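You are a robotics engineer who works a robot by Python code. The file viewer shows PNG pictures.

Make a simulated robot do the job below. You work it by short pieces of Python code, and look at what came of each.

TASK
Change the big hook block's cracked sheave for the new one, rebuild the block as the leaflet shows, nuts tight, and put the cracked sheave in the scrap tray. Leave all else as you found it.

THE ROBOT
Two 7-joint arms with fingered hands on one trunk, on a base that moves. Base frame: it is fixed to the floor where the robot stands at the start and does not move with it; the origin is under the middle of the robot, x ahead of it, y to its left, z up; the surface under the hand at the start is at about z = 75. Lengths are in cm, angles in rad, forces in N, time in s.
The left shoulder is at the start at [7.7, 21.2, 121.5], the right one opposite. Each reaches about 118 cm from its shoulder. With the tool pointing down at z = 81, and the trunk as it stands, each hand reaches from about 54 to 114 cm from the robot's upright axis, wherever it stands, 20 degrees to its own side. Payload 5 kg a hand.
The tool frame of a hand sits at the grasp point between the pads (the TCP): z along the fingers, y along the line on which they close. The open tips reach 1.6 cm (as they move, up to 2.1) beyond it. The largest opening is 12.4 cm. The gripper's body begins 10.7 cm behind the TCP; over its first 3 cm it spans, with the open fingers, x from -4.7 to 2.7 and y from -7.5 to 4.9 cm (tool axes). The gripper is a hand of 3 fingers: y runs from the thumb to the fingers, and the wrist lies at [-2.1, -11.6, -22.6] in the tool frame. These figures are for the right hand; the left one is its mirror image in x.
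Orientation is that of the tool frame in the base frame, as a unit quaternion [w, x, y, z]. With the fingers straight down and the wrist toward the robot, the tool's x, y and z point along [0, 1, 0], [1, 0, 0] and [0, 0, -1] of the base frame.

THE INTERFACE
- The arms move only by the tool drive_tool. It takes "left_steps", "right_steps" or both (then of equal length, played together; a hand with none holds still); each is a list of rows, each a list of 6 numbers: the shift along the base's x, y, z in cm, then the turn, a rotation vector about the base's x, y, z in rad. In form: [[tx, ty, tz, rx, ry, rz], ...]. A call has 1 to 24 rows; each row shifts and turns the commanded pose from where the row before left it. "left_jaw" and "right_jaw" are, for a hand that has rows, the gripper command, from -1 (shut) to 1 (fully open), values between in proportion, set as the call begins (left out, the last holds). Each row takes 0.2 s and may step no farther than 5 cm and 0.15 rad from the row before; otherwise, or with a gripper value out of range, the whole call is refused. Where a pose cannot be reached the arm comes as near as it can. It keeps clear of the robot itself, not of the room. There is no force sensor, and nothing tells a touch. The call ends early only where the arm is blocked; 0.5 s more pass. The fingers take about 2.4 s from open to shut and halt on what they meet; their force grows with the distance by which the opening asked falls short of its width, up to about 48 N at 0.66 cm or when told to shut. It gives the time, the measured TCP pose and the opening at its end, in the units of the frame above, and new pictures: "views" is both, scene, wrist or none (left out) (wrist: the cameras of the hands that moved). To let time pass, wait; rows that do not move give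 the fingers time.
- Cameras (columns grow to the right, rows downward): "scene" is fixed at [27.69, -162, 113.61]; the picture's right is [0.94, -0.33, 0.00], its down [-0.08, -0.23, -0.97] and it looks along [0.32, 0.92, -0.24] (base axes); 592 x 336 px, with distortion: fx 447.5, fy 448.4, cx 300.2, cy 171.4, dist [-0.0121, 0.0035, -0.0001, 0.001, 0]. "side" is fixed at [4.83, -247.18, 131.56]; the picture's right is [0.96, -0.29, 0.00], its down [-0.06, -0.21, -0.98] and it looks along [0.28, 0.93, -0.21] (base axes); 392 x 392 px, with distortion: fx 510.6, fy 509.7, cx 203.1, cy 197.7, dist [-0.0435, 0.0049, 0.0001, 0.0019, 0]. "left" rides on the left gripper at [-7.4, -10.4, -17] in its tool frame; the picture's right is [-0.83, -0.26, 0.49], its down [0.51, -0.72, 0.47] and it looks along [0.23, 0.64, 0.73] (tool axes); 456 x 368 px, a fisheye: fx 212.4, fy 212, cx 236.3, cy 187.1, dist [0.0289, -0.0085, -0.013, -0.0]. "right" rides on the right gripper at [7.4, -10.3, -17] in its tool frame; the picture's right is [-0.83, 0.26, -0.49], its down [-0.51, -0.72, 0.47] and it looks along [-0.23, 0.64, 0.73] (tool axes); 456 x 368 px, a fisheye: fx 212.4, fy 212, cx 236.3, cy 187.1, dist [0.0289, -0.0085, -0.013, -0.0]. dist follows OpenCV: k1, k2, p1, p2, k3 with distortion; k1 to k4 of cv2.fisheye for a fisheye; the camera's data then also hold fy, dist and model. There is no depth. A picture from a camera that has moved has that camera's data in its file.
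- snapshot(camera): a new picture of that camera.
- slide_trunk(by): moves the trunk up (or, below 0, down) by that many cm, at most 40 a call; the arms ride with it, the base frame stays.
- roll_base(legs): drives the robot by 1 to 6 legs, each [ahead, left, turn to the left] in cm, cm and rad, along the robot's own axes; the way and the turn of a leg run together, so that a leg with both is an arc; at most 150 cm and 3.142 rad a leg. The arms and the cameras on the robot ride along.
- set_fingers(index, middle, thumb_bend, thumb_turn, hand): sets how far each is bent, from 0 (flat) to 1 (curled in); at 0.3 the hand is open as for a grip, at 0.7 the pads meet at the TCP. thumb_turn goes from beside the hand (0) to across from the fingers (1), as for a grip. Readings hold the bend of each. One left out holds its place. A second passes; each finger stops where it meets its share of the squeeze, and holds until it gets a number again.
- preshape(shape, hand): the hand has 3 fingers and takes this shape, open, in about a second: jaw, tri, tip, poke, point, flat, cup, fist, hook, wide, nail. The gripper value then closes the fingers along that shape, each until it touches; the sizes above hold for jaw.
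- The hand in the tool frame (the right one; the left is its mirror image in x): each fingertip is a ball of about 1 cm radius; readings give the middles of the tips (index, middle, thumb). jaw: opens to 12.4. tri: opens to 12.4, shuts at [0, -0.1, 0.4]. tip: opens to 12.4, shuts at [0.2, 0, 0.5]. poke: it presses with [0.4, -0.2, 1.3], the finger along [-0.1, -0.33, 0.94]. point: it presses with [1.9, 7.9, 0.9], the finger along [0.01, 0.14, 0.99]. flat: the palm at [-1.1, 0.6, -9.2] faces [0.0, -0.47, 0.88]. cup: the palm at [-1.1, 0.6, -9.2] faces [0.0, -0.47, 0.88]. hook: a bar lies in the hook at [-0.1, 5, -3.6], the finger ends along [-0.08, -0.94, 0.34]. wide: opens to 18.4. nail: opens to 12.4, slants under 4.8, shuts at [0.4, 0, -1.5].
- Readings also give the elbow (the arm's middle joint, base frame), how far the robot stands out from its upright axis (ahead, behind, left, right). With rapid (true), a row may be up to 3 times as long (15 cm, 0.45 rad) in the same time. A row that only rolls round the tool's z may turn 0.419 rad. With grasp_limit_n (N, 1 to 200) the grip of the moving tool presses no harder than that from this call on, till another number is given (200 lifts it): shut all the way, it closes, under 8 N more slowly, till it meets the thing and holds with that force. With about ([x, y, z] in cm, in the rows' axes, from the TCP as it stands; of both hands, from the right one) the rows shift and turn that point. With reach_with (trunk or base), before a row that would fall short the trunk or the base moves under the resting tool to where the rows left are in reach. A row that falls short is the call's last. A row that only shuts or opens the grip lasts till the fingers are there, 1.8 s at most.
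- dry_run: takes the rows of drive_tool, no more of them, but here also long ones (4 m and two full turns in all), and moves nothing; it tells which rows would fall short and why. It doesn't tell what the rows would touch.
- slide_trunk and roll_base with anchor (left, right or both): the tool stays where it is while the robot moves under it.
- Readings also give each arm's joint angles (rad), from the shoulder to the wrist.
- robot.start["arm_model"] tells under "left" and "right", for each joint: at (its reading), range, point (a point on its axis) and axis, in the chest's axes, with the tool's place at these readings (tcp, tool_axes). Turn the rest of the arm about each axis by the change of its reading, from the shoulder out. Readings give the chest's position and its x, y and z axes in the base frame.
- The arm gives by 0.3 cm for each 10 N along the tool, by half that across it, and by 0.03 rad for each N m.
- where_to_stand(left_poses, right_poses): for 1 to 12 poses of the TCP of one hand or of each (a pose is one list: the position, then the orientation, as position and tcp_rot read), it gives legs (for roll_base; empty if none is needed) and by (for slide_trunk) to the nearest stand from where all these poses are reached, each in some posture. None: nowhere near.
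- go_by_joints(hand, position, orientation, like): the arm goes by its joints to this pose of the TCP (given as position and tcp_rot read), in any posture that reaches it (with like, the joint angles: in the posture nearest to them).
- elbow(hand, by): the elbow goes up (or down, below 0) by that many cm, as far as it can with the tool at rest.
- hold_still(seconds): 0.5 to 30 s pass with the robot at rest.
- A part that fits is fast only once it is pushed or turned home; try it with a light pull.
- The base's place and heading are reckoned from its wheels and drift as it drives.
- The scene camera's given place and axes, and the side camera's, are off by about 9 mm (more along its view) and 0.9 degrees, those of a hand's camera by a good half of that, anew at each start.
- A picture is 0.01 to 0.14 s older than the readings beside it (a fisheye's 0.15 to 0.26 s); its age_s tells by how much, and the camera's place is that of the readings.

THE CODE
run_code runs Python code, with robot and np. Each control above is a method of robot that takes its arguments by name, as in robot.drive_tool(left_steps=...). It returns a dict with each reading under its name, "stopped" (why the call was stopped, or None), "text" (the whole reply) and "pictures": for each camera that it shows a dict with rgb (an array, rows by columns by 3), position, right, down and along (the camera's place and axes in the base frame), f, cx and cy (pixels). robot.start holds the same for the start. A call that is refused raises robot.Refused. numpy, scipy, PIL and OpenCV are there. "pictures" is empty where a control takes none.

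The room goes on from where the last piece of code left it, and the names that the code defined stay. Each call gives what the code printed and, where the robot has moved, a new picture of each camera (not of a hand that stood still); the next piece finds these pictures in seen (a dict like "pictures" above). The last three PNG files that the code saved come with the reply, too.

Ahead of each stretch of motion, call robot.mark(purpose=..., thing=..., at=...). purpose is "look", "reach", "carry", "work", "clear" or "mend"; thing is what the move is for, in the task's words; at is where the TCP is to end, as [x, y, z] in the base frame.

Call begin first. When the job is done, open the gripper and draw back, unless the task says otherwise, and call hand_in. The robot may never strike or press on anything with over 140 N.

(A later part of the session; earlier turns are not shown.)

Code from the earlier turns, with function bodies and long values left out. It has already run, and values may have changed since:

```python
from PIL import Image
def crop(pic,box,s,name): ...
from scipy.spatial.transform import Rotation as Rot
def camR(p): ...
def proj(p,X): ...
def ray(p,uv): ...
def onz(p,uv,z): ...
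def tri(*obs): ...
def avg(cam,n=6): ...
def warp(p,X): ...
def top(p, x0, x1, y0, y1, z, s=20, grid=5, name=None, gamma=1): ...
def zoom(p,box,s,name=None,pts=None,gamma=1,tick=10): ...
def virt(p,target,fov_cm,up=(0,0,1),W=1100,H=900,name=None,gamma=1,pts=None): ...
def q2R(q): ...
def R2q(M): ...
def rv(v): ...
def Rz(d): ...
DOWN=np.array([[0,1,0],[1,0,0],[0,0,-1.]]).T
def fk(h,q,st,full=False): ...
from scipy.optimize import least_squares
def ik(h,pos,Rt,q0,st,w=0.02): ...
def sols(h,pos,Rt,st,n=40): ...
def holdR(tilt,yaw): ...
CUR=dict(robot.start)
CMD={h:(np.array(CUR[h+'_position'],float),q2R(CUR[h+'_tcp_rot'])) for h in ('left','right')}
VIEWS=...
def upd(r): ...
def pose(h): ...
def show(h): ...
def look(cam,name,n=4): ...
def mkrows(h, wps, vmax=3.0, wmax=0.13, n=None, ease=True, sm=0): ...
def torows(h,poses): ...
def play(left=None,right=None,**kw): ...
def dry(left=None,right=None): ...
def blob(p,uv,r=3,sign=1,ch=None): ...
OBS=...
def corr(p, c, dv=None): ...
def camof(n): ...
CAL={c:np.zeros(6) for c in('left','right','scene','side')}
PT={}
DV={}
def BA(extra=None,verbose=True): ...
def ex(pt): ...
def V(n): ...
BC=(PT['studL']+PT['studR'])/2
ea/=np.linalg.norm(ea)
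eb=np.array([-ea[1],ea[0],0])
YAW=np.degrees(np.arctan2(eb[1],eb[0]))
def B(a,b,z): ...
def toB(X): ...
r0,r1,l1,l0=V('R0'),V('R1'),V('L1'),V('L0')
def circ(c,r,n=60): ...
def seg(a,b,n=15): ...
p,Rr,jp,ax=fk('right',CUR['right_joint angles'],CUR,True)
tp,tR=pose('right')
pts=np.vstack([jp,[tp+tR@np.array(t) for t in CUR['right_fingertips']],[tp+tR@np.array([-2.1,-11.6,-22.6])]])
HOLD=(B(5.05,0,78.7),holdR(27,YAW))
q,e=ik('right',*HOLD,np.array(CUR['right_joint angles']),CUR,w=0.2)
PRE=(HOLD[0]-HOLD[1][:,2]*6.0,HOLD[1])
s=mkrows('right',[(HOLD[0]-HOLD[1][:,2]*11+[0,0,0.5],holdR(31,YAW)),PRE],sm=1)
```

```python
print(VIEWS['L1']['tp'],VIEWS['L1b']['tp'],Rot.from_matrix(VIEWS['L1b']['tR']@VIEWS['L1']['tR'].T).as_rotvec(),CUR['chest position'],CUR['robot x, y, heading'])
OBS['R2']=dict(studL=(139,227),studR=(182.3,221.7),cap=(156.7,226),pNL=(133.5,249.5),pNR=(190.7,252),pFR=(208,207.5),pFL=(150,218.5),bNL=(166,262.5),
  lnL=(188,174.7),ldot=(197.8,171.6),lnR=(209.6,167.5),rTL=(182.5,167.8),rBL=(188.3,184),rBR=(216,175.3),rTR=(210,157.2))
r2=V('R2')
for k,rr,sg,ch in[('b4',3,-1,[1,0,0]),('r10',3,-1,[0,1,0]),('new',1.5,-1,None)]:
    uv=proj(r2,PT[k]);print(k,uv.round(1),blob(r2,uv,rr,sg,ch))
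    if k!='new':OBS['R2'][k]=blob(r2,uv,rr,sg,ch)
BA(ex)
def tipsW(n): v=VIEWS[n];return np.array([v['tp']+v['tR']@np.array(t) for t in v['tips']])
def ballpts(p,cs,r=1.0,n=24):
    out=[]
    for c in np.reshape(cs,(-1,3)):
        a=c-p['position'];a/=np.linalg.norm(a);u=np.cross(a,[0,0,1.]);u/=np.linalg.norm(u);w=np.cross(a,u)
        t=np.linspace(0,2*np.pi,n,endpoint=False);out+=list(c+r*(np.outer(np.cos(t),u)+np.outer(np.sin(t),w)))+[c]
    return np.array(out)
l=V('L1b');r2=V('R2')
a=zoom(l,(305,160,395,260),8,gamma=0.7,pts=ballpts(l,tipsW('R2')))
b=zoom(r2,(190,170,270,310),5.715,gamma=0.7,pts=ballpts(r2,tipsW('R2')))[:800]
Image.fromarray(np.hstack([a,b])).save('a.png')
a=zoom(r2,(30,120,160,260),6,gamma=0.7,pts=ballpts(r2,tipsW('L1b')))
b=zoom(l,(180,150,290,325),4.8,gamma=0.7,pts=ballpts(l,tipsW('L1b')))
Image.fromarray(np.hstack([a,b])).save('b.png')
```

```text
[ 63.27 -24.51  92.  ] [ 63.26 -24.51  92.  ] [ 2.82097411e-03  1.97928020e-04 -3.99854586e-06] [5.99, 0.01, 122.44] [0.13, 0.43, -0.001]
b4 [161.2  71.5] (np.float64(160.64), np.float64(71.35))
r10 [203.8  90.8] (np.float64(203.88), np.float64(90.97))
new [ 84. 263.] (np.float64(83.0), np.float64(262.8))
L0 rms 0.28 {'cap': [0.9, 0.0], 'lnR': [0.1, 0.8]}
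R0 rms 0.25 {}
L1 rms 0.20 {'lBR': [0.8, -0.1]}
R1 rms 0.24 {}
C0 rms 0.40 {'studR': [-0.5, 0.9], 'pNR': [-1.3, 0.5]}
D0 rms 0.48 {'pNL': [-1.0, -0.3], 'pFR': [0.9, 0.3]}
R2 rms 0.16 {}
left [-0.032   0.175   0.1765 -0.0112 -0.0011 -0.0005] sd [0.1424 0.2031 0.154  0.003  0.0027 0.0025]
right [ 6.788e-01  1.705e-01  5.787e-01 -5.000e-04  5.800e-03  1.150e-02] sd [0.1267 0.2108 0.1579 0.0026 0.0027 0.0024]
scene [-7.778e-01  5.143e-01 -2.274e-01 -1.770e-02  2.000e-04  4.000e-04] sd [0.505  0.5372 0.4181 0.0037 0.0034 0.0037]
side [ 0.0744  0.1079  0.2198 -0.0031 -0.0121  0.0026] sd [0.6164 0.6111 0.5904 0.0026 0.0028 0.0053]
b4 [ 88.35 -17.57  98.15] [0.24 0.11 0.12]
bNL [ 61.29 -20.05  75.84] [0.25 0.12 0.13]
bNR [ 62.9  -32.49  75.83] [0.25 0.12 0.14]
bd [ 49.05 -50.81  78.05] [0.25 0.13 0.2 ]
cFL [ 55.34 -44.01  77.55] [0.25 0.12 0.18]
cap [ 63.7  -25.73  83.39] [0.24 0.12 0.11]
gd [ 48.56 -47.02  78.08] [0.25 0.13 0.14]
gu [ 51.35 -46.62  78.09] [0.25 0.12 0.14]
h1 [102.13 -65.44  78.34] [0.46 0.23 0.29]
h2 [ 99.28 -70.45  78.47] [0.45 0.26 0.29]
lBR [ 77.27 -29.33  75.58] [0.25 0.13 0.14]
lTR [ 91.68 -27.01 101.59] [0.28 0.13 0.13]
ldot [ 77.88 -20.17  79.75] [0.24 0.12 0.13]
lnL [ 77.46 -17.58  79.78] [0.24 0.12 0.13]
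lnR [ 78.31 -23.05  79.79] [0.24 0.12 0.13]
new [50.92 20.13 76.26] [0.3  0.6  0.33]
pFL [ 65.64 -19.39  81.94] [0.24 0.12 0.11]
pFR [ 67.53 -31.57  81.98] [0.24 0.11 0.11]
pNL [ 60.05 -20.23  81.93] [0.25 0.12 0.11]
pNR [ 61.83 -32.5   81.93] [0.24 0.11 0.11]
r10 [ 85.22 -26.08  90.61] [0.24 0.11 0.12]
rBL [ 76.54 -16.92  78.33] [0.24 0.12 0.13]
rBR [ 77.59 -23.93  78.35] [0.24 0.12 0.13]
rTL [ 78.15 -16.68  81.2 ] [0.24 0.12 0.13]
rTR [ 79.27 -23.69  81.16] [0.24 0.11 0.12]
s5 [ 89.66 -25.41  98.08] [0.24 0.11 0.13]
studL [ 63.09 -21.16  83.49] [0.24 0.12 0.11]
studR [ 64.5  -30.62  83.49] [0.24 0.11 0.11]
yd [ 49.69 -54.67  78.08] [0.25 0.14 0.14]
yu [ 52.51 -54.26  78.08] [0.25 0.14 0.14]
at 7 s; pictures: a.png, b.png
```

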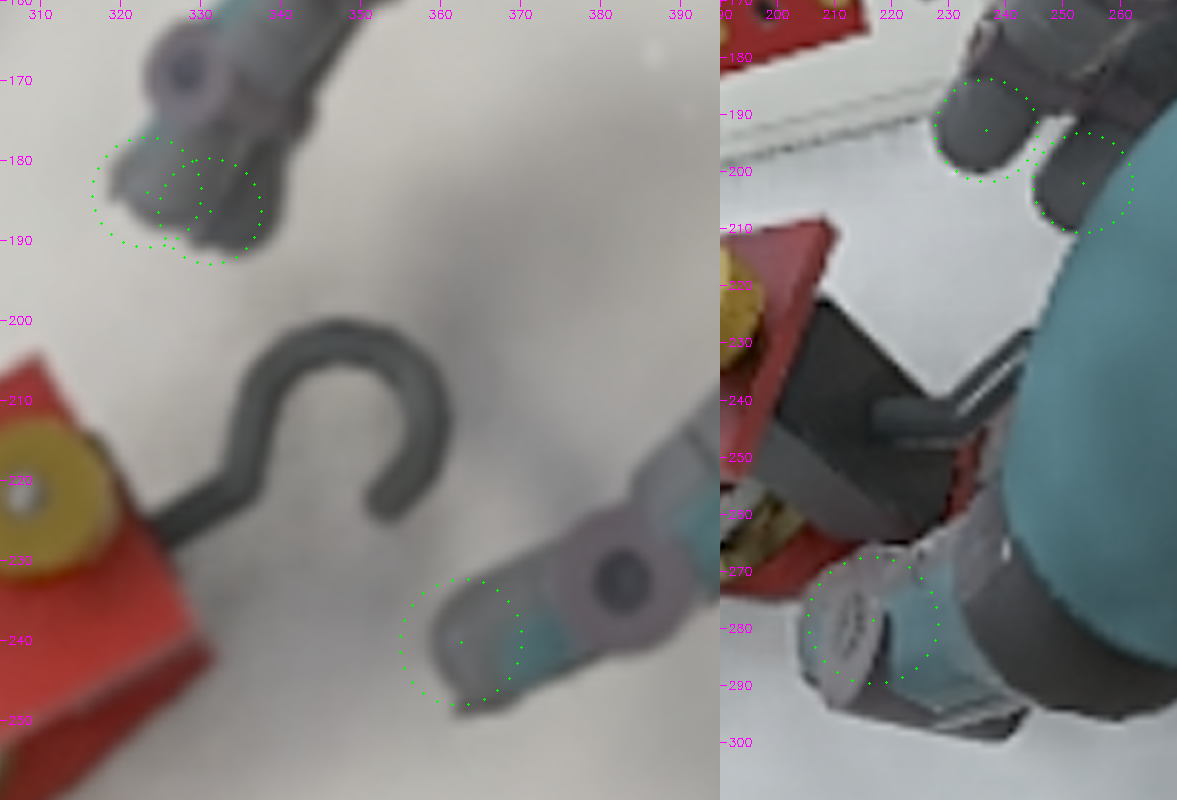

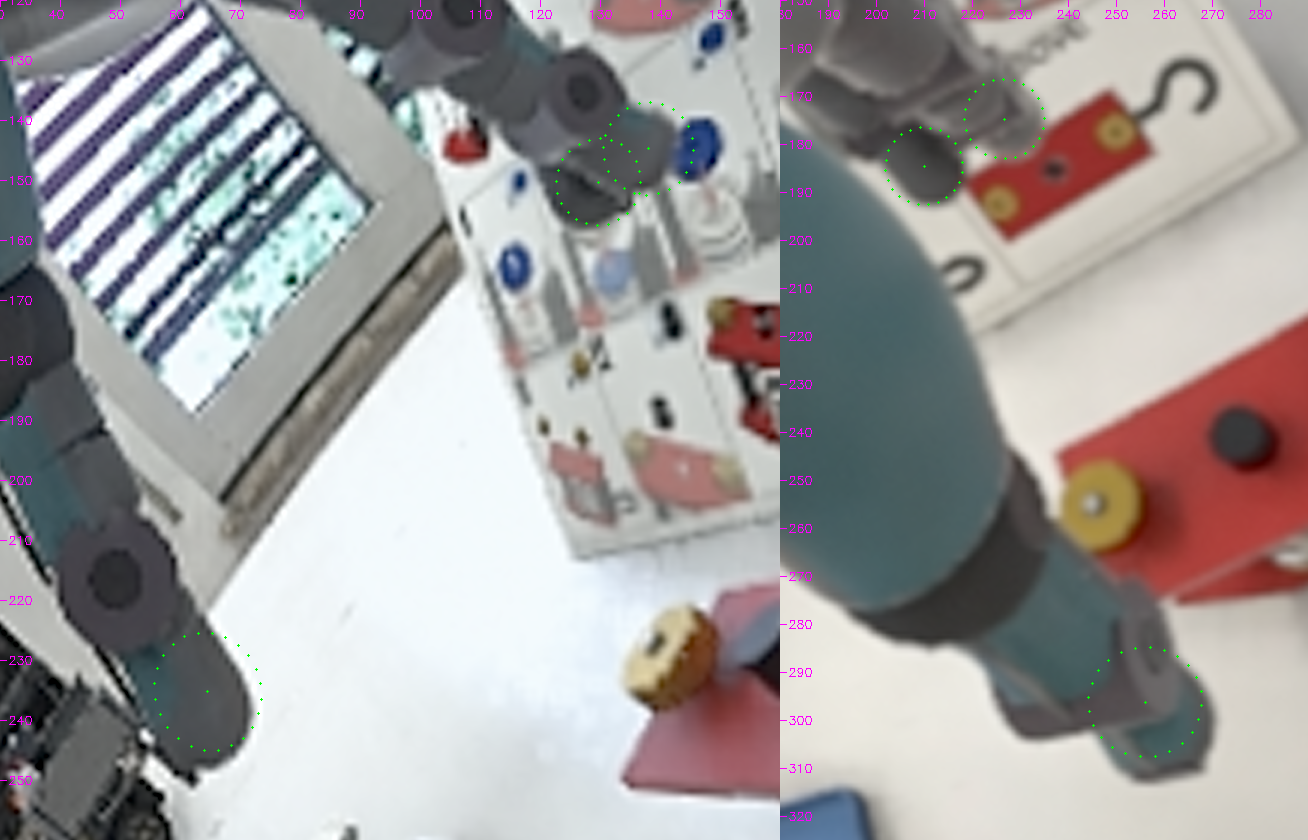

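```python
OBS['L1b']=dict(studL=(244.8,255.3),studR=(307.8,222),cap=(275.3,241.2),pFR=(309.5,203.8),bNR=(332,242.2),ldot=(236.9,185.5),lnR=(249.7,177.5),lnL=(225.5,192.6),cFL=(420.5,254.3))
TIPOBS=[('L1b','R2',2,(366.3,240.3)),('L1b','R2',0,(326,182.5)),('L1b','R2',1,(334,185.5)),('R2','R2',0,(235.5,192.5)),('R2','R2',1,(252.7,202.5)),
        ('R2','L1b',2,(63,238)),('R2','L1b',0,(136,145.5)),('L1b','L1b',1,(210.5,185)),('L1b','L1b',0,(227.5,176))]
def BA(extra=None,verbose=True,tipw=0.8,keys=None,sp=0.03,sr=0.0015):
    names=sorted({k for o in OBS.values() for k in o if sum(k in o2 for o2 in OBS.values())>1})
    hv=[n for n in OBS if n[0] in 'LR'];cams=list(CAL)
    for k in names:
        if k not in PT: PT[k]=tri(*[(corr(VIEWS[n],CAL[camof(n)]),o[k]) for n,o in OBS.items() if k in o])[0]
    x0=np.r_[np.concatenate([CAL[c] for c in cams]),np.zeros(6*len(hv)),np.concatenate([PT[k] for k in names])]
    def un(x):
        cal={c:x[6*i:6*i+6] for i,c in enumerate(cams)};dv={n:x[24+6*i:30+6*i] for i,n in enumerate(hv)}
        b=24+6*len(hv);return cal,dv,{k:x[b+3*i:b+3*i+3] for i,k in enumerate(names)}
    def f(x,rep=False):
        cal,dv,pt=un(x);res=[];ps={}
        for n,o in OBS.items():
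            ks=[k for k in o if k in pt];p=ps[n]=corr(VIEWS[n],cal[camof(n)],dv.get(n))
            e=proj(p,np.array([pt[k] for k in ks]))-np.array([o[k] for k in ks]);res.append(e.ravel()/0.35)
            if rep: print(n,'rms %.2f'%np.sqrt((e**2).mean()),{k:ee.round(1).tolist() for k,ee in zip(ks,e) if abs(ee).max()>0.8},dv[n].round(3) if n in dv else '')
        for n,m,i,uv in TIPOBS:
            e=proj(ps[n],tipsW(m)[i]+dv[m][:3])-uv;res.append(e/tipw)
            if rep: print(' tip',n,m,i,e.round(1))
        for c in cams:
            s=1 if c in('left','right') else 1.8
            res.append(cal[c]/(s*np.array([.35]*3+[.007]*3)))
        for n in hv: res.append(dv[n]/np.array([sp]*3+[sr]*3))
        if extra: res.append(np.asarray(extra(pt)))
        return np.concatenate(res)
    s=least_squares(f,x0,loss='soft_l1',f_scale=2.0,x_scale='jac')
    cal,dv,pt=un(s.x);CAL.update(cal);PT.update(pt);DV.update(dv)
    if verbose:
        f(s.x,True);cov=np.linalg.inv(s.jac.T@s.jac);sd=np.sqrt(np.diag(cov));print('cost',s.cost)
        for i,c in enumerate(cams[:2]): print(c,cal[c].round(4),'sd',sd[6*i:6*i+6].round(4))
        b=24+6*len(hv)
        for i,k in enumerate(names):
            if keys is None or k in keys: print(k,pt[k].round(2),sd[b+3*i:b+3*i+3].round(2))
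KK=['studL','studR','cap','pNL','bNL','new']
BA(ex,keys=KK,tipw=100);BA(ex,keys=KK)
```

```text
L0 rms 0.31 {'cap': [1.1, 0.1], 'lnR': [0.1, 0.8]} [ 0.003 -0.005  0.005  0.001 -0.     0.001]
R0 rms 0.25 {} [-0.013 -0.011  0.008  0.001 -0.001  0.   ]
L1 rms 0.18 {'lBR': [0.8, -0.1]} [-0.007 -0.029 -0.012 -0.002  0.001 -0.001]
R1 rms 0.24 {} [ 0.013  0.014 -0.007 -0.     0.001  0.   ]
C0 rms 0.40 {'studR': [-0.5, 0.9], 'pNR': [-1.3, 0.5]} 
D0 rms 0.48 {'pNL': [-1.0, -0.3], 'pFR': [0.9, 0.3]} 
R2 rms 0.15 {} [ 0.002 -0.003  0.001 -0.001  0.    -0.   ]
L1b rms 0.13 {} [ 0.003  0.037  0.007  0.001 -0.     0.   ]
 tip L1b R2 2 [-2.8 -0.1]
 tip L1b R2 0 [-1.8  1.5]
 tip L1b R2 1 [-1.9  0.8]
 tip R2 R2 0 [0.9 0.6]
 tip R2 R2 1 [ 0.6 -0.2]
 tip R2 L1b 2 [ 1.3 -2.6]
 tip R2 L1b 0 [ 1.7 -0.5]
 tip L1b L1b 1 [ 0.  -0.2]
 tip L1b L1b 0 [-0.2 -1.1]
cost 78.69681687430877
left [-8.370e-02  1.380e-01  1.962e-01 -1.160e-02 -1.800e-03 -1.000e-04] sd [0.1401 0.2003 0.153  0.0029 0.0026 0.0024]
right [ 6.914e-01  1.419e-01  5.921e-01 -3.000e-04  6.000e-03  1.110e-02] sd [0.1256 0.2083 0.1568 0.0026 0.0027 0.0023]
bNL [ 61.34 -20.02  75.81] [0.25 0.12 0.13]
cap [ 63.73 -25.73  83.38] [0.24 0.11 0.11]
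new [50.95 20.23 76.22] [0.3  0.59 0.33]
pNL [ 60.1  -20.2   81.91] [0.25 0.12 0.11]
studL [ 63.14 -21.12  83.47] [0.24 0.11 0.11]
studR [ 64.55 -30.6   83.47] [0.24 0.11 0.11]
L0 rms 0.31 {'cap': [1.1, 0.1], 'lnR': [0.1, 0.8]} [ 0.     0.005  0.009  0.001 -0.001  0.001]
R0 rms 0.24 {} [-0.017  0.015  0.006  0.002 -0.     0.001]
L1 rms 0.18 {'lBR': [0.8, -0.1]} [-0.01  -0.038 -0.01  -0.002  0.001 -0.001]
R1 rms 0.25 {} [ 0.016  0.011 -0.003 -0.     0.     0.   ]
C0 rms 0.40 {'studR': [-0.5, 0.9], 'pNR': [-1.2, 0.5]} 
D0 rms 0.48 {'pNL': [-1.0, -0.4], 'pFR': [0.9, 0.3]} 
R2 rms 0.16 {} [ 0.019 -0.04   0.    -0.001  0.001 -0.001]
L1b rms 0.13 {} [-0.007  0.042 -0.001  0.001 -0.     0.   ]
 tip L1b R2 2 [-1.4  0.3]
 tip L1b R2 0 [-0.7  1.6]
 tip L1b R2 1 [-0.9  0.9]
 tip R2 R2 0 [0.7 1. ]
 tip R2 R2 1 [0.5 0.3]
 tip R2 L1b 2 [ 0.2 -1.4]
 tip R2 L1b 0 [ 0.7 -0. ]
 tip L1b L1b 1 [0.3 0.4]
 tip L1b L1b 0 [ 0.1 -0.6]
cost 90.40789697922293
left [-0.1226  0.0519  0.379  -0.0122 -0.0023  0.0012] sd [0.0809 0.0867 0.07   0.0027 0.0025 0.0021]
right [ 0.7621  0.0816  0.759  -0.0008  0.004   0.0121] sd [0.0777 0.0716 0.0803 0.0023 0.0025 0.0019]
bNL [ 61.49 -19.93  75.73] [0.07 0.07 0.08]
cap [ 63.89 -25.65  83.31] [0.06 0.06 0.07]
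new [51.1  20.42 76.16] [0.12 0.57 0.3 ]
pNL [ 60.26 -20.12  81.83] [0.06 0.07 0.06]
studL [ 63.3  -21.04  83.4 ] [0.06 0.06 0.06]
studR [ 64.71 -30.53  83.39] [0.06 0.05 0.06]
at 7 s; pictures: none, as the robot has not moved
```

```python
def setB(sL,sR):
    global BC,ea,eb,YAW
    BC=(sL+sR)/2;ea=sR-sL;ea[2]=0;ea/=np.linalg.norm(ea);eb=np.array([-ea[1],ea[0],0]);YAW=np.degrees(np.arctan2(eb[1],eb[0]))
setB(PT['studL'].copy(),PT['studR'].copy())
HOLD=(B(5.1,0.05,78.65),holdR(27,YAW))
robot.mark(purpose='reach',thing='big hook block (to steady it)',at=HOLD[0].round(1).tolist())
play(right=mkrows('right',[HOLD],vmax=1.8),right_jaw=0.1);show('right')
look('right','R3');look('left','L1c')
l=V('L1c');r2=V('R3')
zoom(r2,(140,160,290,310),7,'a.png',gamma=0.7,pts=ballpts(r2,tipsW('R3')))
zoom(l,(270,160,410,290),7,'b.png',gamma=0.7,pts=ballpts(l,tipsW('R3')))
```

```text
right t 8.5 pos [ 64.81 -30.74  78.63] err [ 0.    0.08 -0.02] rot err [ 0.004 -0.001  0.003] w 6.71 tips [[0.79, 4.26, 0.49], [-1.56, 4.28, 0.49], [0.07, -4.5, 0.38]] bend [0.48, 0.48, 0.48, 1.0] elbow [33.33, -61.75, 123.54] q [-0.852, 2.1, 0.401, 1.646, 0.871, 0.728, 1.7]
at 8 s; pictures: scene, right, side, a.png, b.png
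```

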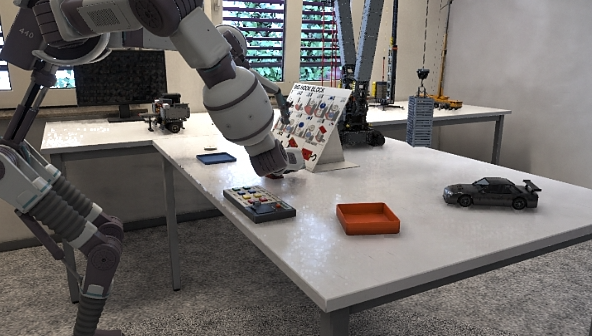

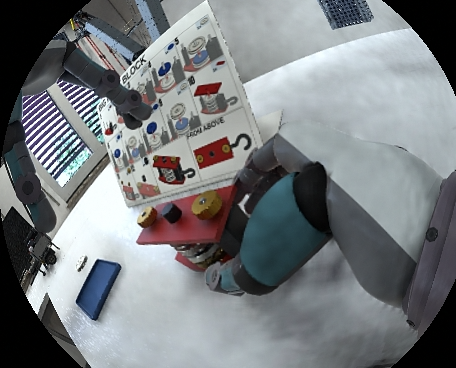

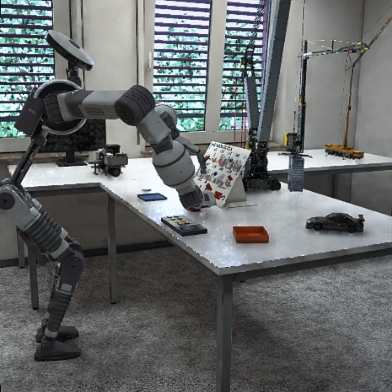

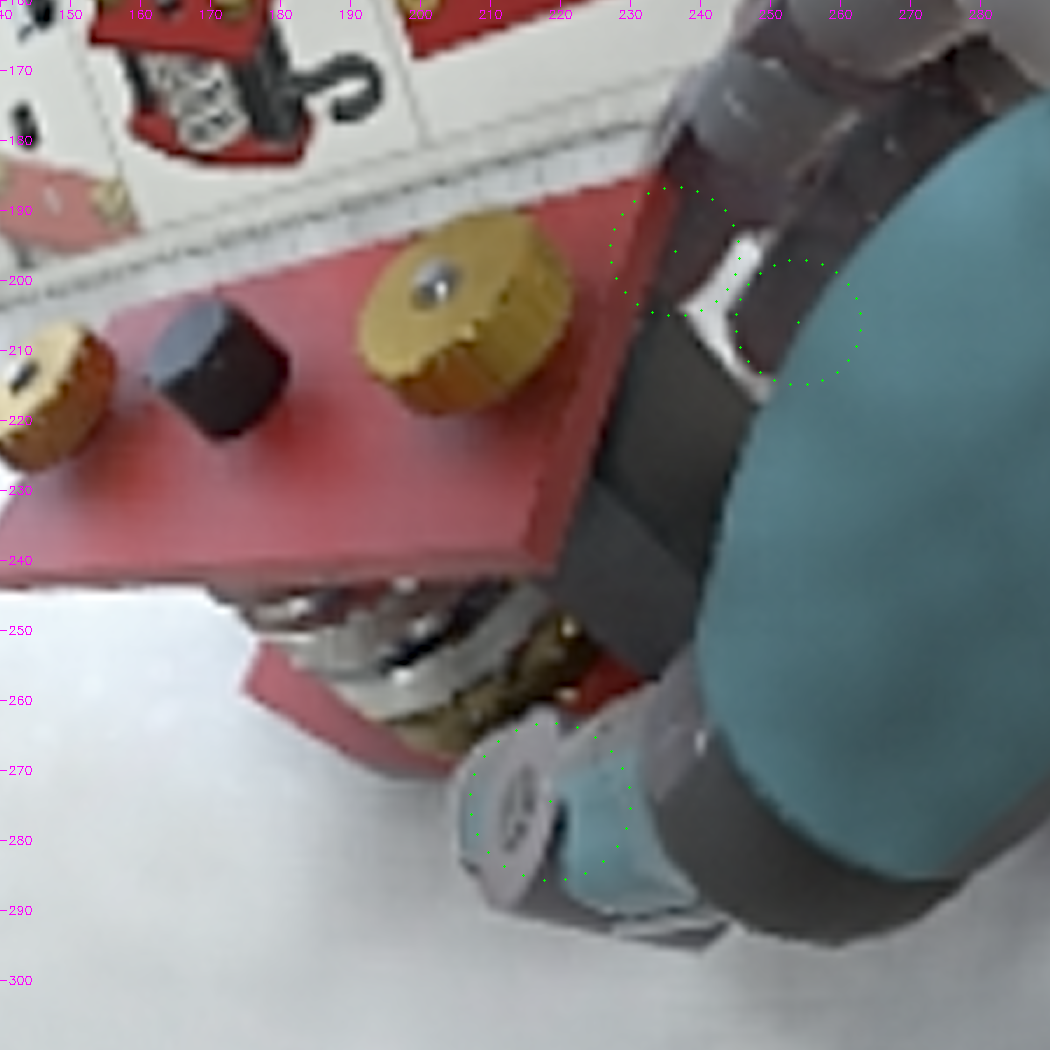

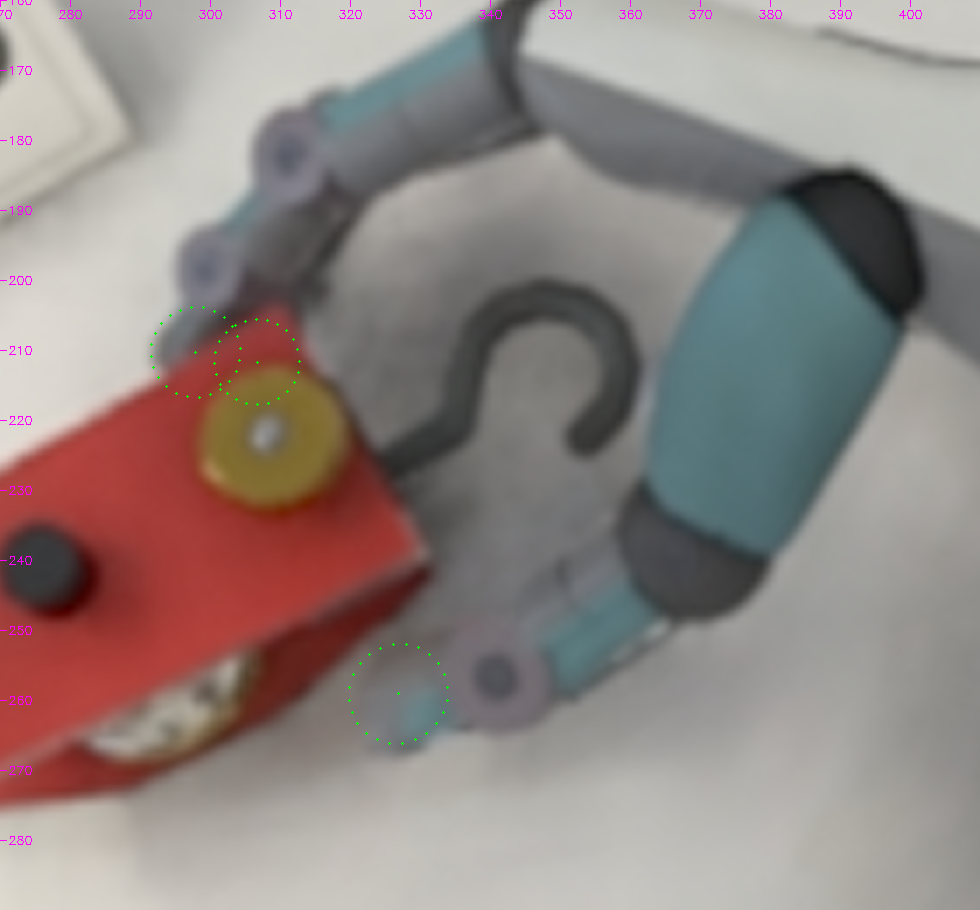

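```python
def still(h,n=1): return [CMD[h]]*n
play(right=still('right'),right_jaw=-1,grasp_limit_n=25);show('right')
look('right','R4');look('left','L1d')
l=V('L1d');r2=V('R4')
zoom(r2,(120,160,290,310),7,'a.png',gamma=0.7,pts=ballpts(r2,tipsW('R4')))
zoom(l,(230,160,410,290),6,'b.png',gamma=0.7,pts=ballpts(l,tipsW('R4')))
print([toB(t) for t in tipsW('R4')])
```

```text
right t 11.0 pos [ 64.7  -30.67  78.56] err [-0.11  0.15 -0.09] rot err [0.002 0.    0.004] w 2.69 tips [[0.8, 2.18, 0.48], [-1.65, 2.27, 0.3], [-0.04, -2.23, 0.22]] bend [0.62, 0.62, 0.62, 1.0] elbow [33.16, -61.81, 123.75] q [-0.852, 2.101, 0.401, 1.646, 0.873, 0.73, 1.702]
[array([ 4.14,  2.14, 79.06]), array([ 5.4 ,  2.24, 76.95]), array([ 4.76, -2.27, 78.43])]
at 11 s; pictures: scene, right, side, a.png, b.png
```

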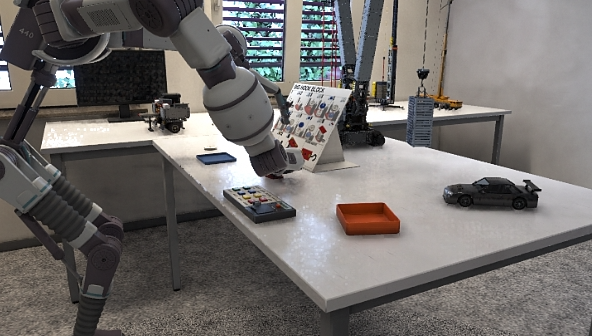

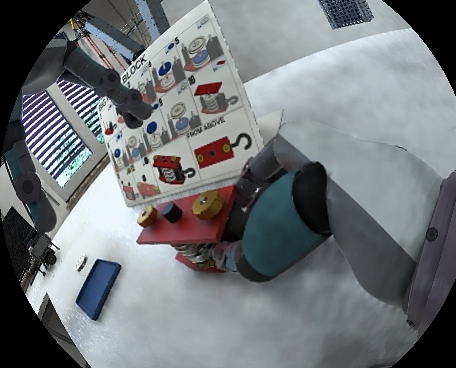

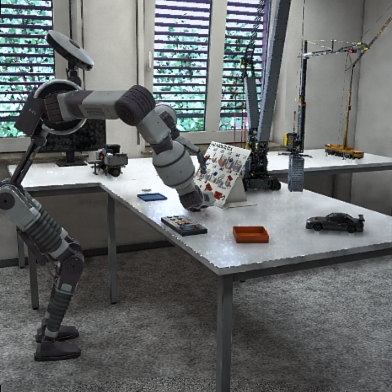

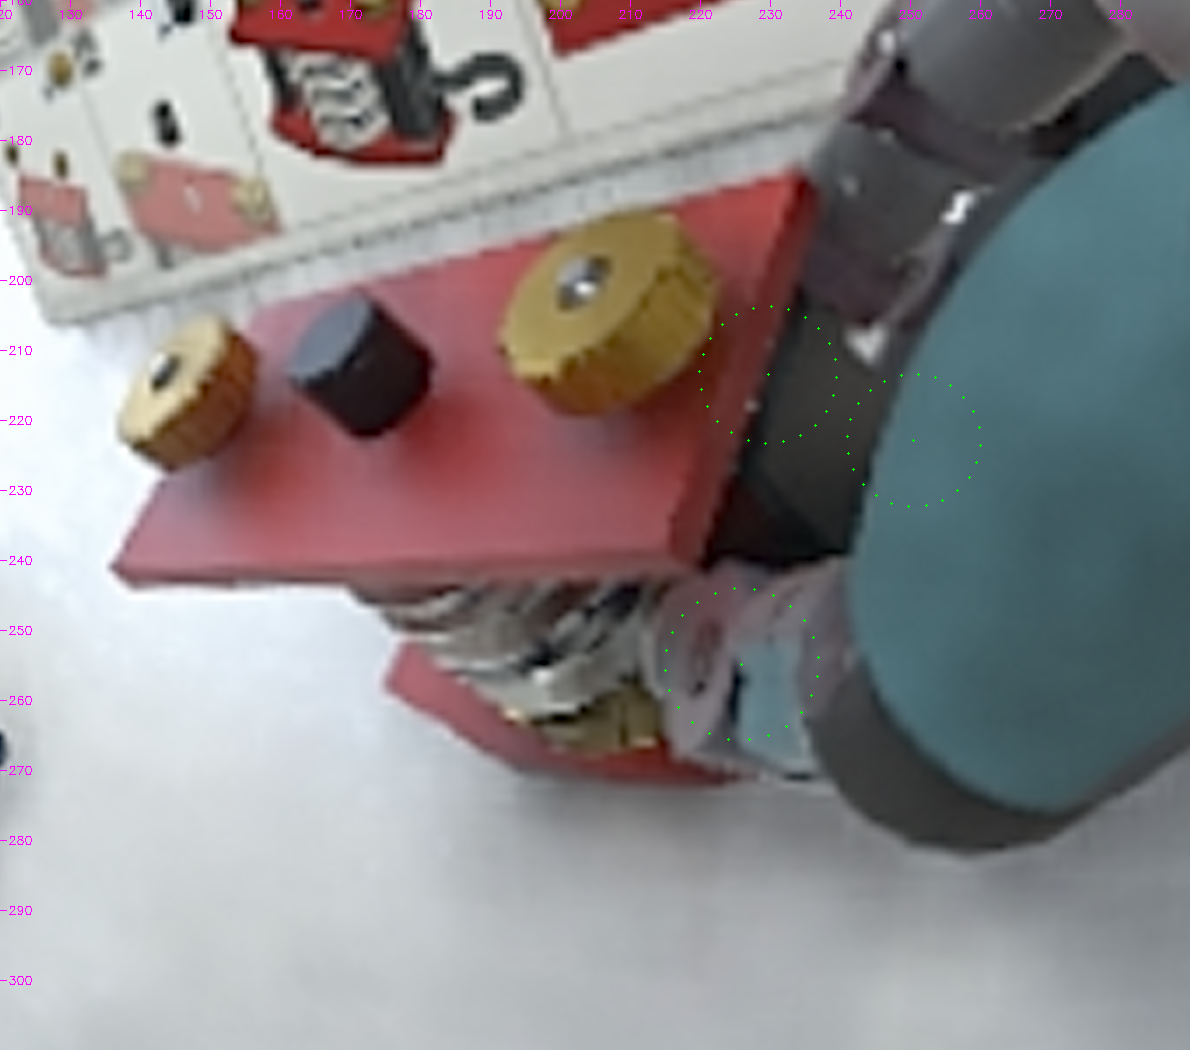

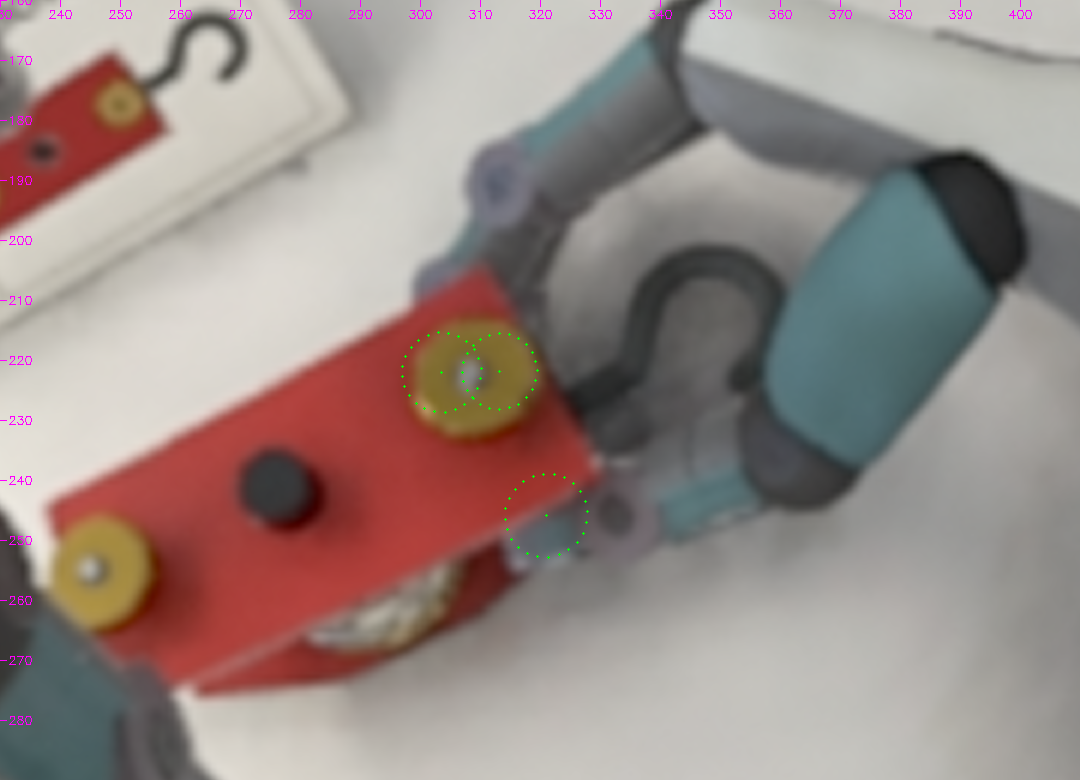

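```python
OBS['R4']=dict(studL=(143.7,212.7),studR=(203,200),cap=(167.2,208.7),pNL=(135.5,241),pNR=(215.3,238.5),pFR=(234.3,184.7),bNL=(174.7,257.8))
OBS['L1d']=dict(studL=(245,254.8),studR=(308.3,222),cap=(275.6,241),pFR=(310.3,203.8),pFL=(237.7,244),pNL=(259,275),ldot=(237.1,185.1),lnR=(250,177.3))
r4=V('R4')
for k,rr,sg,ch in[('b4',3,-1,[1,0,0]),('r10',3,-1,[0,1,0]),('ldot',2.2,-1,[1,0,0]),('lnR',5,1,[0,1,-1]),('lnL',4,1,[0,1,-1])]:
    uv=proj(r4,PT[k]);OBS['R4'][k]=blob(r4,uv,rr,sg,ch);print(k,uv.round(1),OBS['R4'][k])
BA(ex,keys=KK)
setB(PT['studL'].copy(),PT['studR'].copy())
robot.mark(purpose='reach',thing='axle cap',at=[63.9,-25.7,83.4])
upd(robot.preshape(shape='tri',hand='left'));show('left')
def jw(w): return float(np.clip(w/6.2-1,-1,1))
capc=PT['cap'].copy()
play(left=mkrows('left',[(np.r_[capc[:2],86.3],Rz(YAW)@DOWN)],vmax=1.5),left_jaw=jw(3.2),grasp_limit_n=15);show('left');show('right')
look('left','L2');look('right','R5')
l=V('L2');r2=V('R5')
zoom(r2,(90,130,250,280),7,'a.png',gamma=0.7,pts=ballpts(r2,tipsW('L2')))
zoom(l,(180,150,350,300),7,'b.png',gamma=0.7,pts=ballpts(l,tipsW('L2')))
```

```text
b4 [169.6  45.9] (np.float64(170.51), np.float64(45.98))
r10 [219.5  62.4] (np.float64(220.33), np.float64(62.22))
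ldot [210.9 153.8] (np.float64(211.78), np.float64(153.24))
lnR [225.1 148.2] (np.float64(226.02), np.float64(147.82))
lnL [199.1 158.4] (np.float64(199.72), np.float64(157.74))
L0 rms 0.33 {'cap': [1.1, 0.2], 'lnR': [0.0, 0.9]} [ 0.007  0.003  0.005  0.001 -0.001  0.001]
R0 rms 0.25 {} [-0.006  0.015  0.005  0.002 -0.     0.   ]
L1 rms 0.18 {} [-0.007 -0.064 -0.017 -0.004  0.    -0.002]
R1 rms 0.27 {'pNR': [-0.7, -0.9]} [ 0.029  0.008  0.001  0.     0.001 -0.   ]
C0 rms 0.41 {'studR': [-0.5, 1.0], 'pNR': [-1.3, 0.5]} 
D0 rms 0.47 {'pNL': [-1.0, -0.4], 'pFR': [0.8, 0.3]} 
R2 rms 0.15 {} [ 0.072 -0.048  0.003 -0.001  0.001 -0.001]
L1b rms 0.15 {} [-0.001  0.009 -0.009  0.001 -0.    -0.   ]
R4 rms 0.28 {} [-0.138  0.004 -0.007 -0.001 -0.002  0.   ]
L1d rms 2.78 {'pNL': [-10.5, 3.7]} [-0.01   0.063  0.022  0.001  0.001  0.001]
 tip L1b R2 2 [-1.5  0.1]
 tip L1b R2 0 [-0.8  1.5]
 tip L1b R2 1 [-1.   0.9]
 tip R2 R2 0 [0.6 0.8]
 tip R2 R2 1 [0.4 0. ]
 tip R2 L1b 2 [-0.1 -1.5]
 tip R2 L1b 0 [ 0.6 -0. ]
 tip L1b L1b 1 [0.7 0.6]
 tip L1b L1b 0 [ 0.6 -0.4]
cost 191.85360894223413
left [-0.17    0.0185  0.3703 -0.0127 -0.0026  0.001 ] sd [0.0813 0.0843 0.0674 0.0026 0.0025 0.002 ]
right [0.709  0.1673 0.7299 0.0017 0.0065 0.0108] sd [0.0706 0.0645 0.0771 0.002  0.0023 0.0018]
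bNL [ 61.56 -19.92  75.7 ] [0.07 0.07 0.08]
cap [ 63.94 -25.65  83.28] [0.06 0.06 0.06]
new [51.16 20.48 76.06] [0.12 0.57 0.3 ]
pNL [ 60.32 -20.17  81.81] [0.06 0.07 0.06]
studL [ 63.37 -21.02  83.36] [0.06 0.06 0.06]
studR [ 64.77 -30.53  83.33] [0.06 0.05 0.06]
left t 11.9 pos [ 63.26 -24.52  92.  ] err [-0.04 -0.02  0.  ] rot err [0.003 0.003 0.   ] w 12.22 tips [[-1.18, 7.07, 0.44], [1.17, 7.06, 0.42], [-0.01, -7.18, 0.12]] bend [0.31, 0.3, 0.3, 0.97] elbow [55.43, 19.9, 117.13] q [1.993, 0.051, -1.639, 1.787, 0.855, -1.714, 1.852]
left t 13.5 pos [ 63.91 -25.69  86.32] err [-0.03 -0.04  0.02] rot err [0.003 0.003 0.001] w 4.1 tips [[-1.15, 2.82, 0.51], [1.33, 2.88, 0.57], [-0.01, -3.18, 0.39]] bend [0.58, 0.57, 0.54, 1.0] elbow [54.8, 18.27, 114.31] q [1.937, 0.019, -1.702, 1.716, 0.798, -1.656, 1.871]
right t 13.5 pos [ 64.71 -30.67  78.57] err [-0.1   0.15 -0.08] rot err [0.002 0.    0.004] w 2.67 tips [[0.8, 2.18, 0.48], [-1.65, 2.27, 0.3], [-0.04, -2.23, 0.22]] bend [0.62, 0.62, 0.62, 1.0] elbow [33.16, -61.81, 123.75] q [-0.852, 2.101, 0.401, 1.646, 0.871, 0.73, 1.703]
at 14 s; pictures: scene, left, side, a.png, b.png
```

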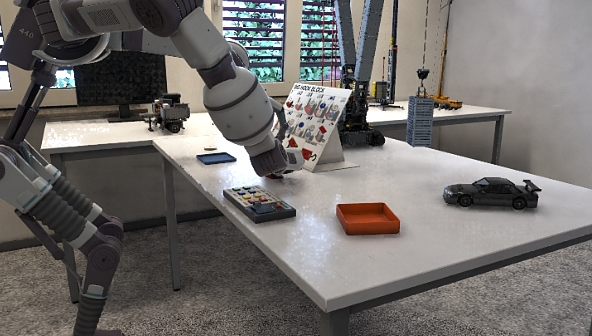

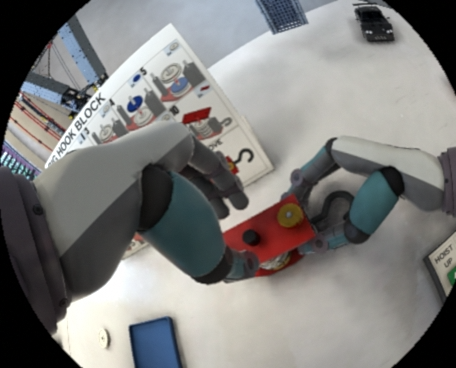

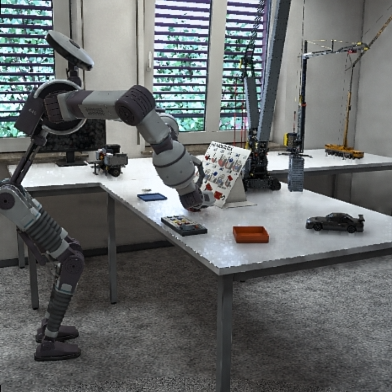

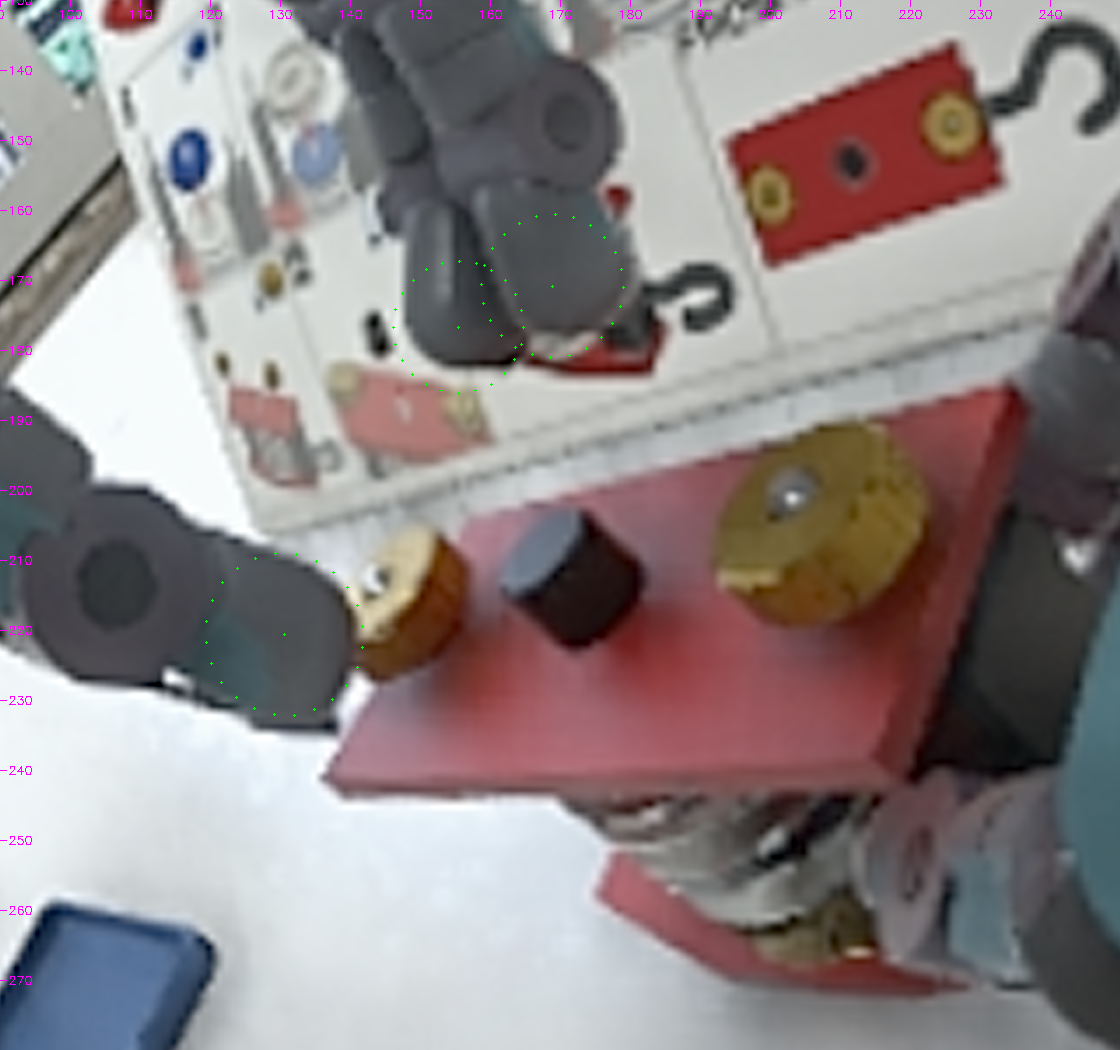

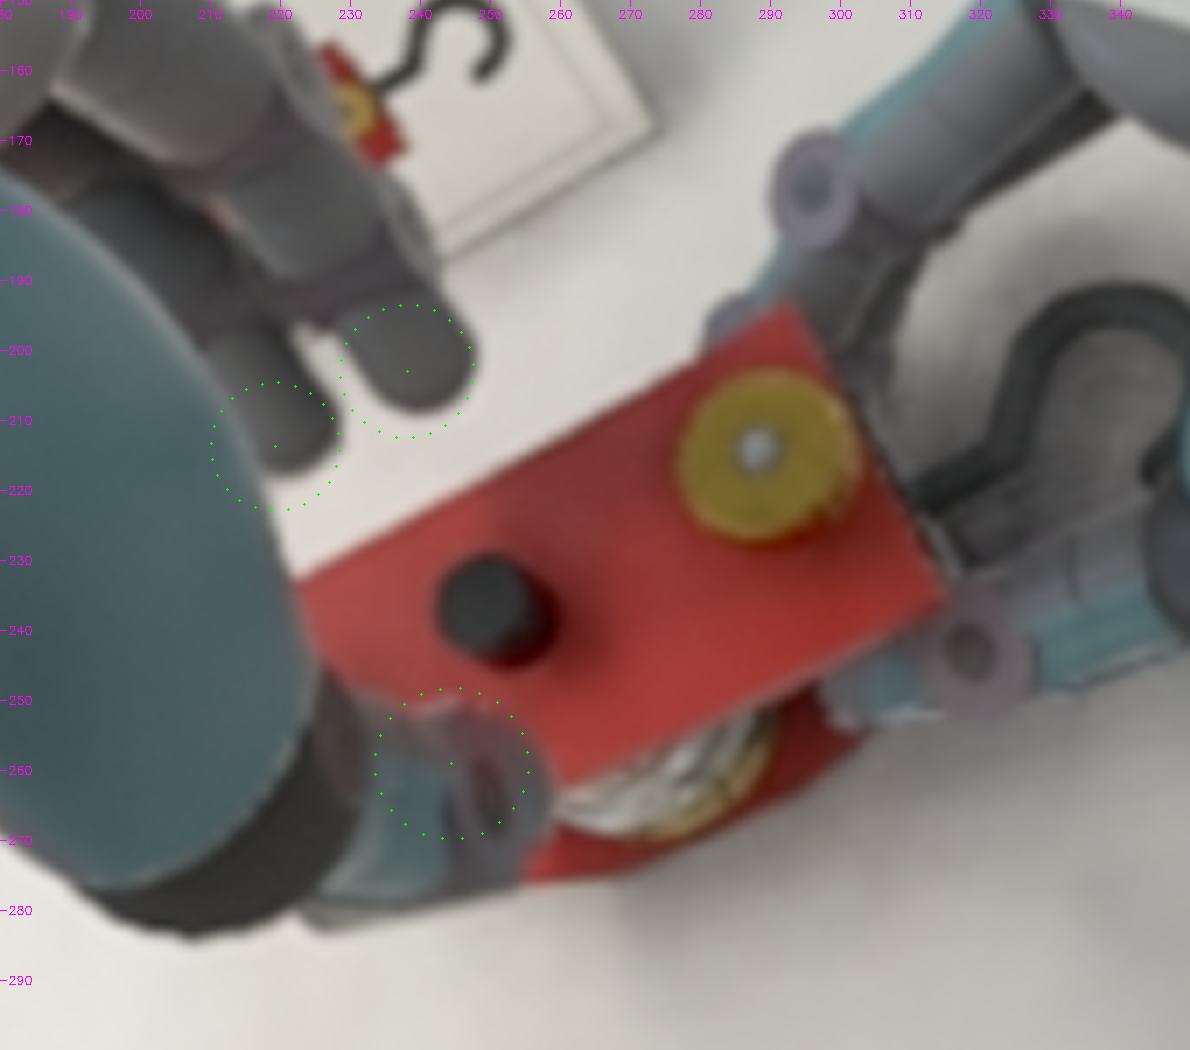

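```python
del OBS['L1d']['pNL']
look('left','L2');look('right','R5');show('left');show('right')
OBS['L2']=dict(studR=(288.2,214.3),cap=(249.5,236),pFR=(293,193),pNR=(315,235),lBR=(274.3,168.2))
l=V('L2')
for k,rr,sg,ch in[('b4',3.5,-1,[1,0,0]),('r10',3.5,-1,[0,1,0]),('new',1.8,-1,None),('gu',4,1,[1,0,1])]:
    uv=proj(l,PT[k]);OBS['L2'][k]=blob(l,uv,rr,sg,ch);print(k,uv.round(1),OBS['L2'][k])
BA(ex,keys=KK,sp=0.05,sr=0.002)
l=V('L2');r2=V('R5')
a=zoom(r2,(90,130,200,250),6,gamma=0.7,pts=ballpts(r2,tipsW('L2')))
b=zoom(l,(190,170,300,290),6,gamma=0.7,pts=ballpts(l,tipsW('L2')))
Image.fromarray(np.hstack([a,b])).save('a.png')
```

```text
left t 13.5 pos [ 63.91 -25.69  86.32] err [-0.03 -0.04  0.02] rot err [0.003 0.003 0.001] w 4.1 tips [[-1.15, 2.82, 0.51], [1.33, 2.88, 0.57], [-0.01, -3.18, 0.39]] bend [0.58, 0.57, 0.54, 1.0] elbow [54.8, 18.27, 114.31] q [1.937, 0.019, -1.702, 1.716, 0.798, -1.656, 1.871]
right t 13.5 pos [ 64.71 -30.67  78.57] err [-0.1   0.15 -0.08] rot err [0.002 0.    0.004] w 2.67 tips [[0.8, 2.18, 0.48], [-1.65, 2.27, 0.3], [-0.04, -2.23, 0.22]] bend [0.62, 0.62, 0.62, 1.0] elbow [33.16, -61.81, 123.75] q [-0.852, 2.101, 0.401, 1.646, 0.871, 0.73, 1.703]
b4 [134.2  77.7] (np.float64(136.22), np.float64(77.79))
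r10 [202.9  87.5] (np.float64(204.55), np.float64(87.72))
new [101.4 338.4] (np.float64(102.03), np.float64(337.69))
Traceback (most recent call last):
  File "code21", line 7, in <module>
    uv=proj(l,PT[k]);OBS['L2'][k]=blob(l,uv,rr,sg,ch);print(k,uv.round(1),OBS['L2'][k])
                                  ~~~~^^^^^^^^^^^^^^^
  File "code12", line 7, in blob
    xs,ys=np.meshgrid(np.arange(x0-n,x0+n+1),np.arange(y0-n,y0+n+1));w=g[ys,xs];m=np.hypot(xs-u,ys-v)<=r
                                                                       ~^^^^^^^
IndexError: index 456 is out of bounds for axis 1 with size 456
at 14 s; pictures: none, as the robot has not moved
```

```python
def settle(t=0.5): upd(robot.hold_still(seconds=t))
settle()
look('left','L2');look('right','R5');show('left');show('right')
l=V('L2');r2=V('R5')
zoom(r2,(90,130,250,280),7,'a.png',gamma=0.7,pts=ballpts(r2,tipsW('L2')))
zoom(l,(180,150,350,300),7,'b.png',gamma=0.7,pts=ballpts(l,tipsW('L2')))
```

```text
left t 14.1 pos [ 63.92 -25.67  86.33] err [-0.02 -0.02  0.03] rot err [-0.     0.003  0.001] w 3.32 tips [[-1.21, 2.49, 0.56], [1.22, 2.52, 0.34], [-0.02, -2.69, 0.33]] bend [0.61, 0.6, 0.58, 1.0] elbow [55.0, 18.47, 114.27] q [1.937, 0.019, -1.702, 1.717, 0.798, -1.656, 1.871]
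right t 14.1 pos [ 64.71 -30.67  78.57] err [-0.1   0.15 -0.08] rot err [0.002 0.    0.004] w 2.67 tips [[0.8, 2.18, 0.48], [-1.65, 2.27, 0.3], [-0.04, -2.23, 0.22]] bend [0.62, 0.62, 0.62, 1.0] elbow [33.16, -61.81, 123.75] q [-0.852, 2.101, 0.401, 1.644, 0.871, 0.731, 1.703]
at 14 s; pictures: scene, left, side, a.png, b.png
```

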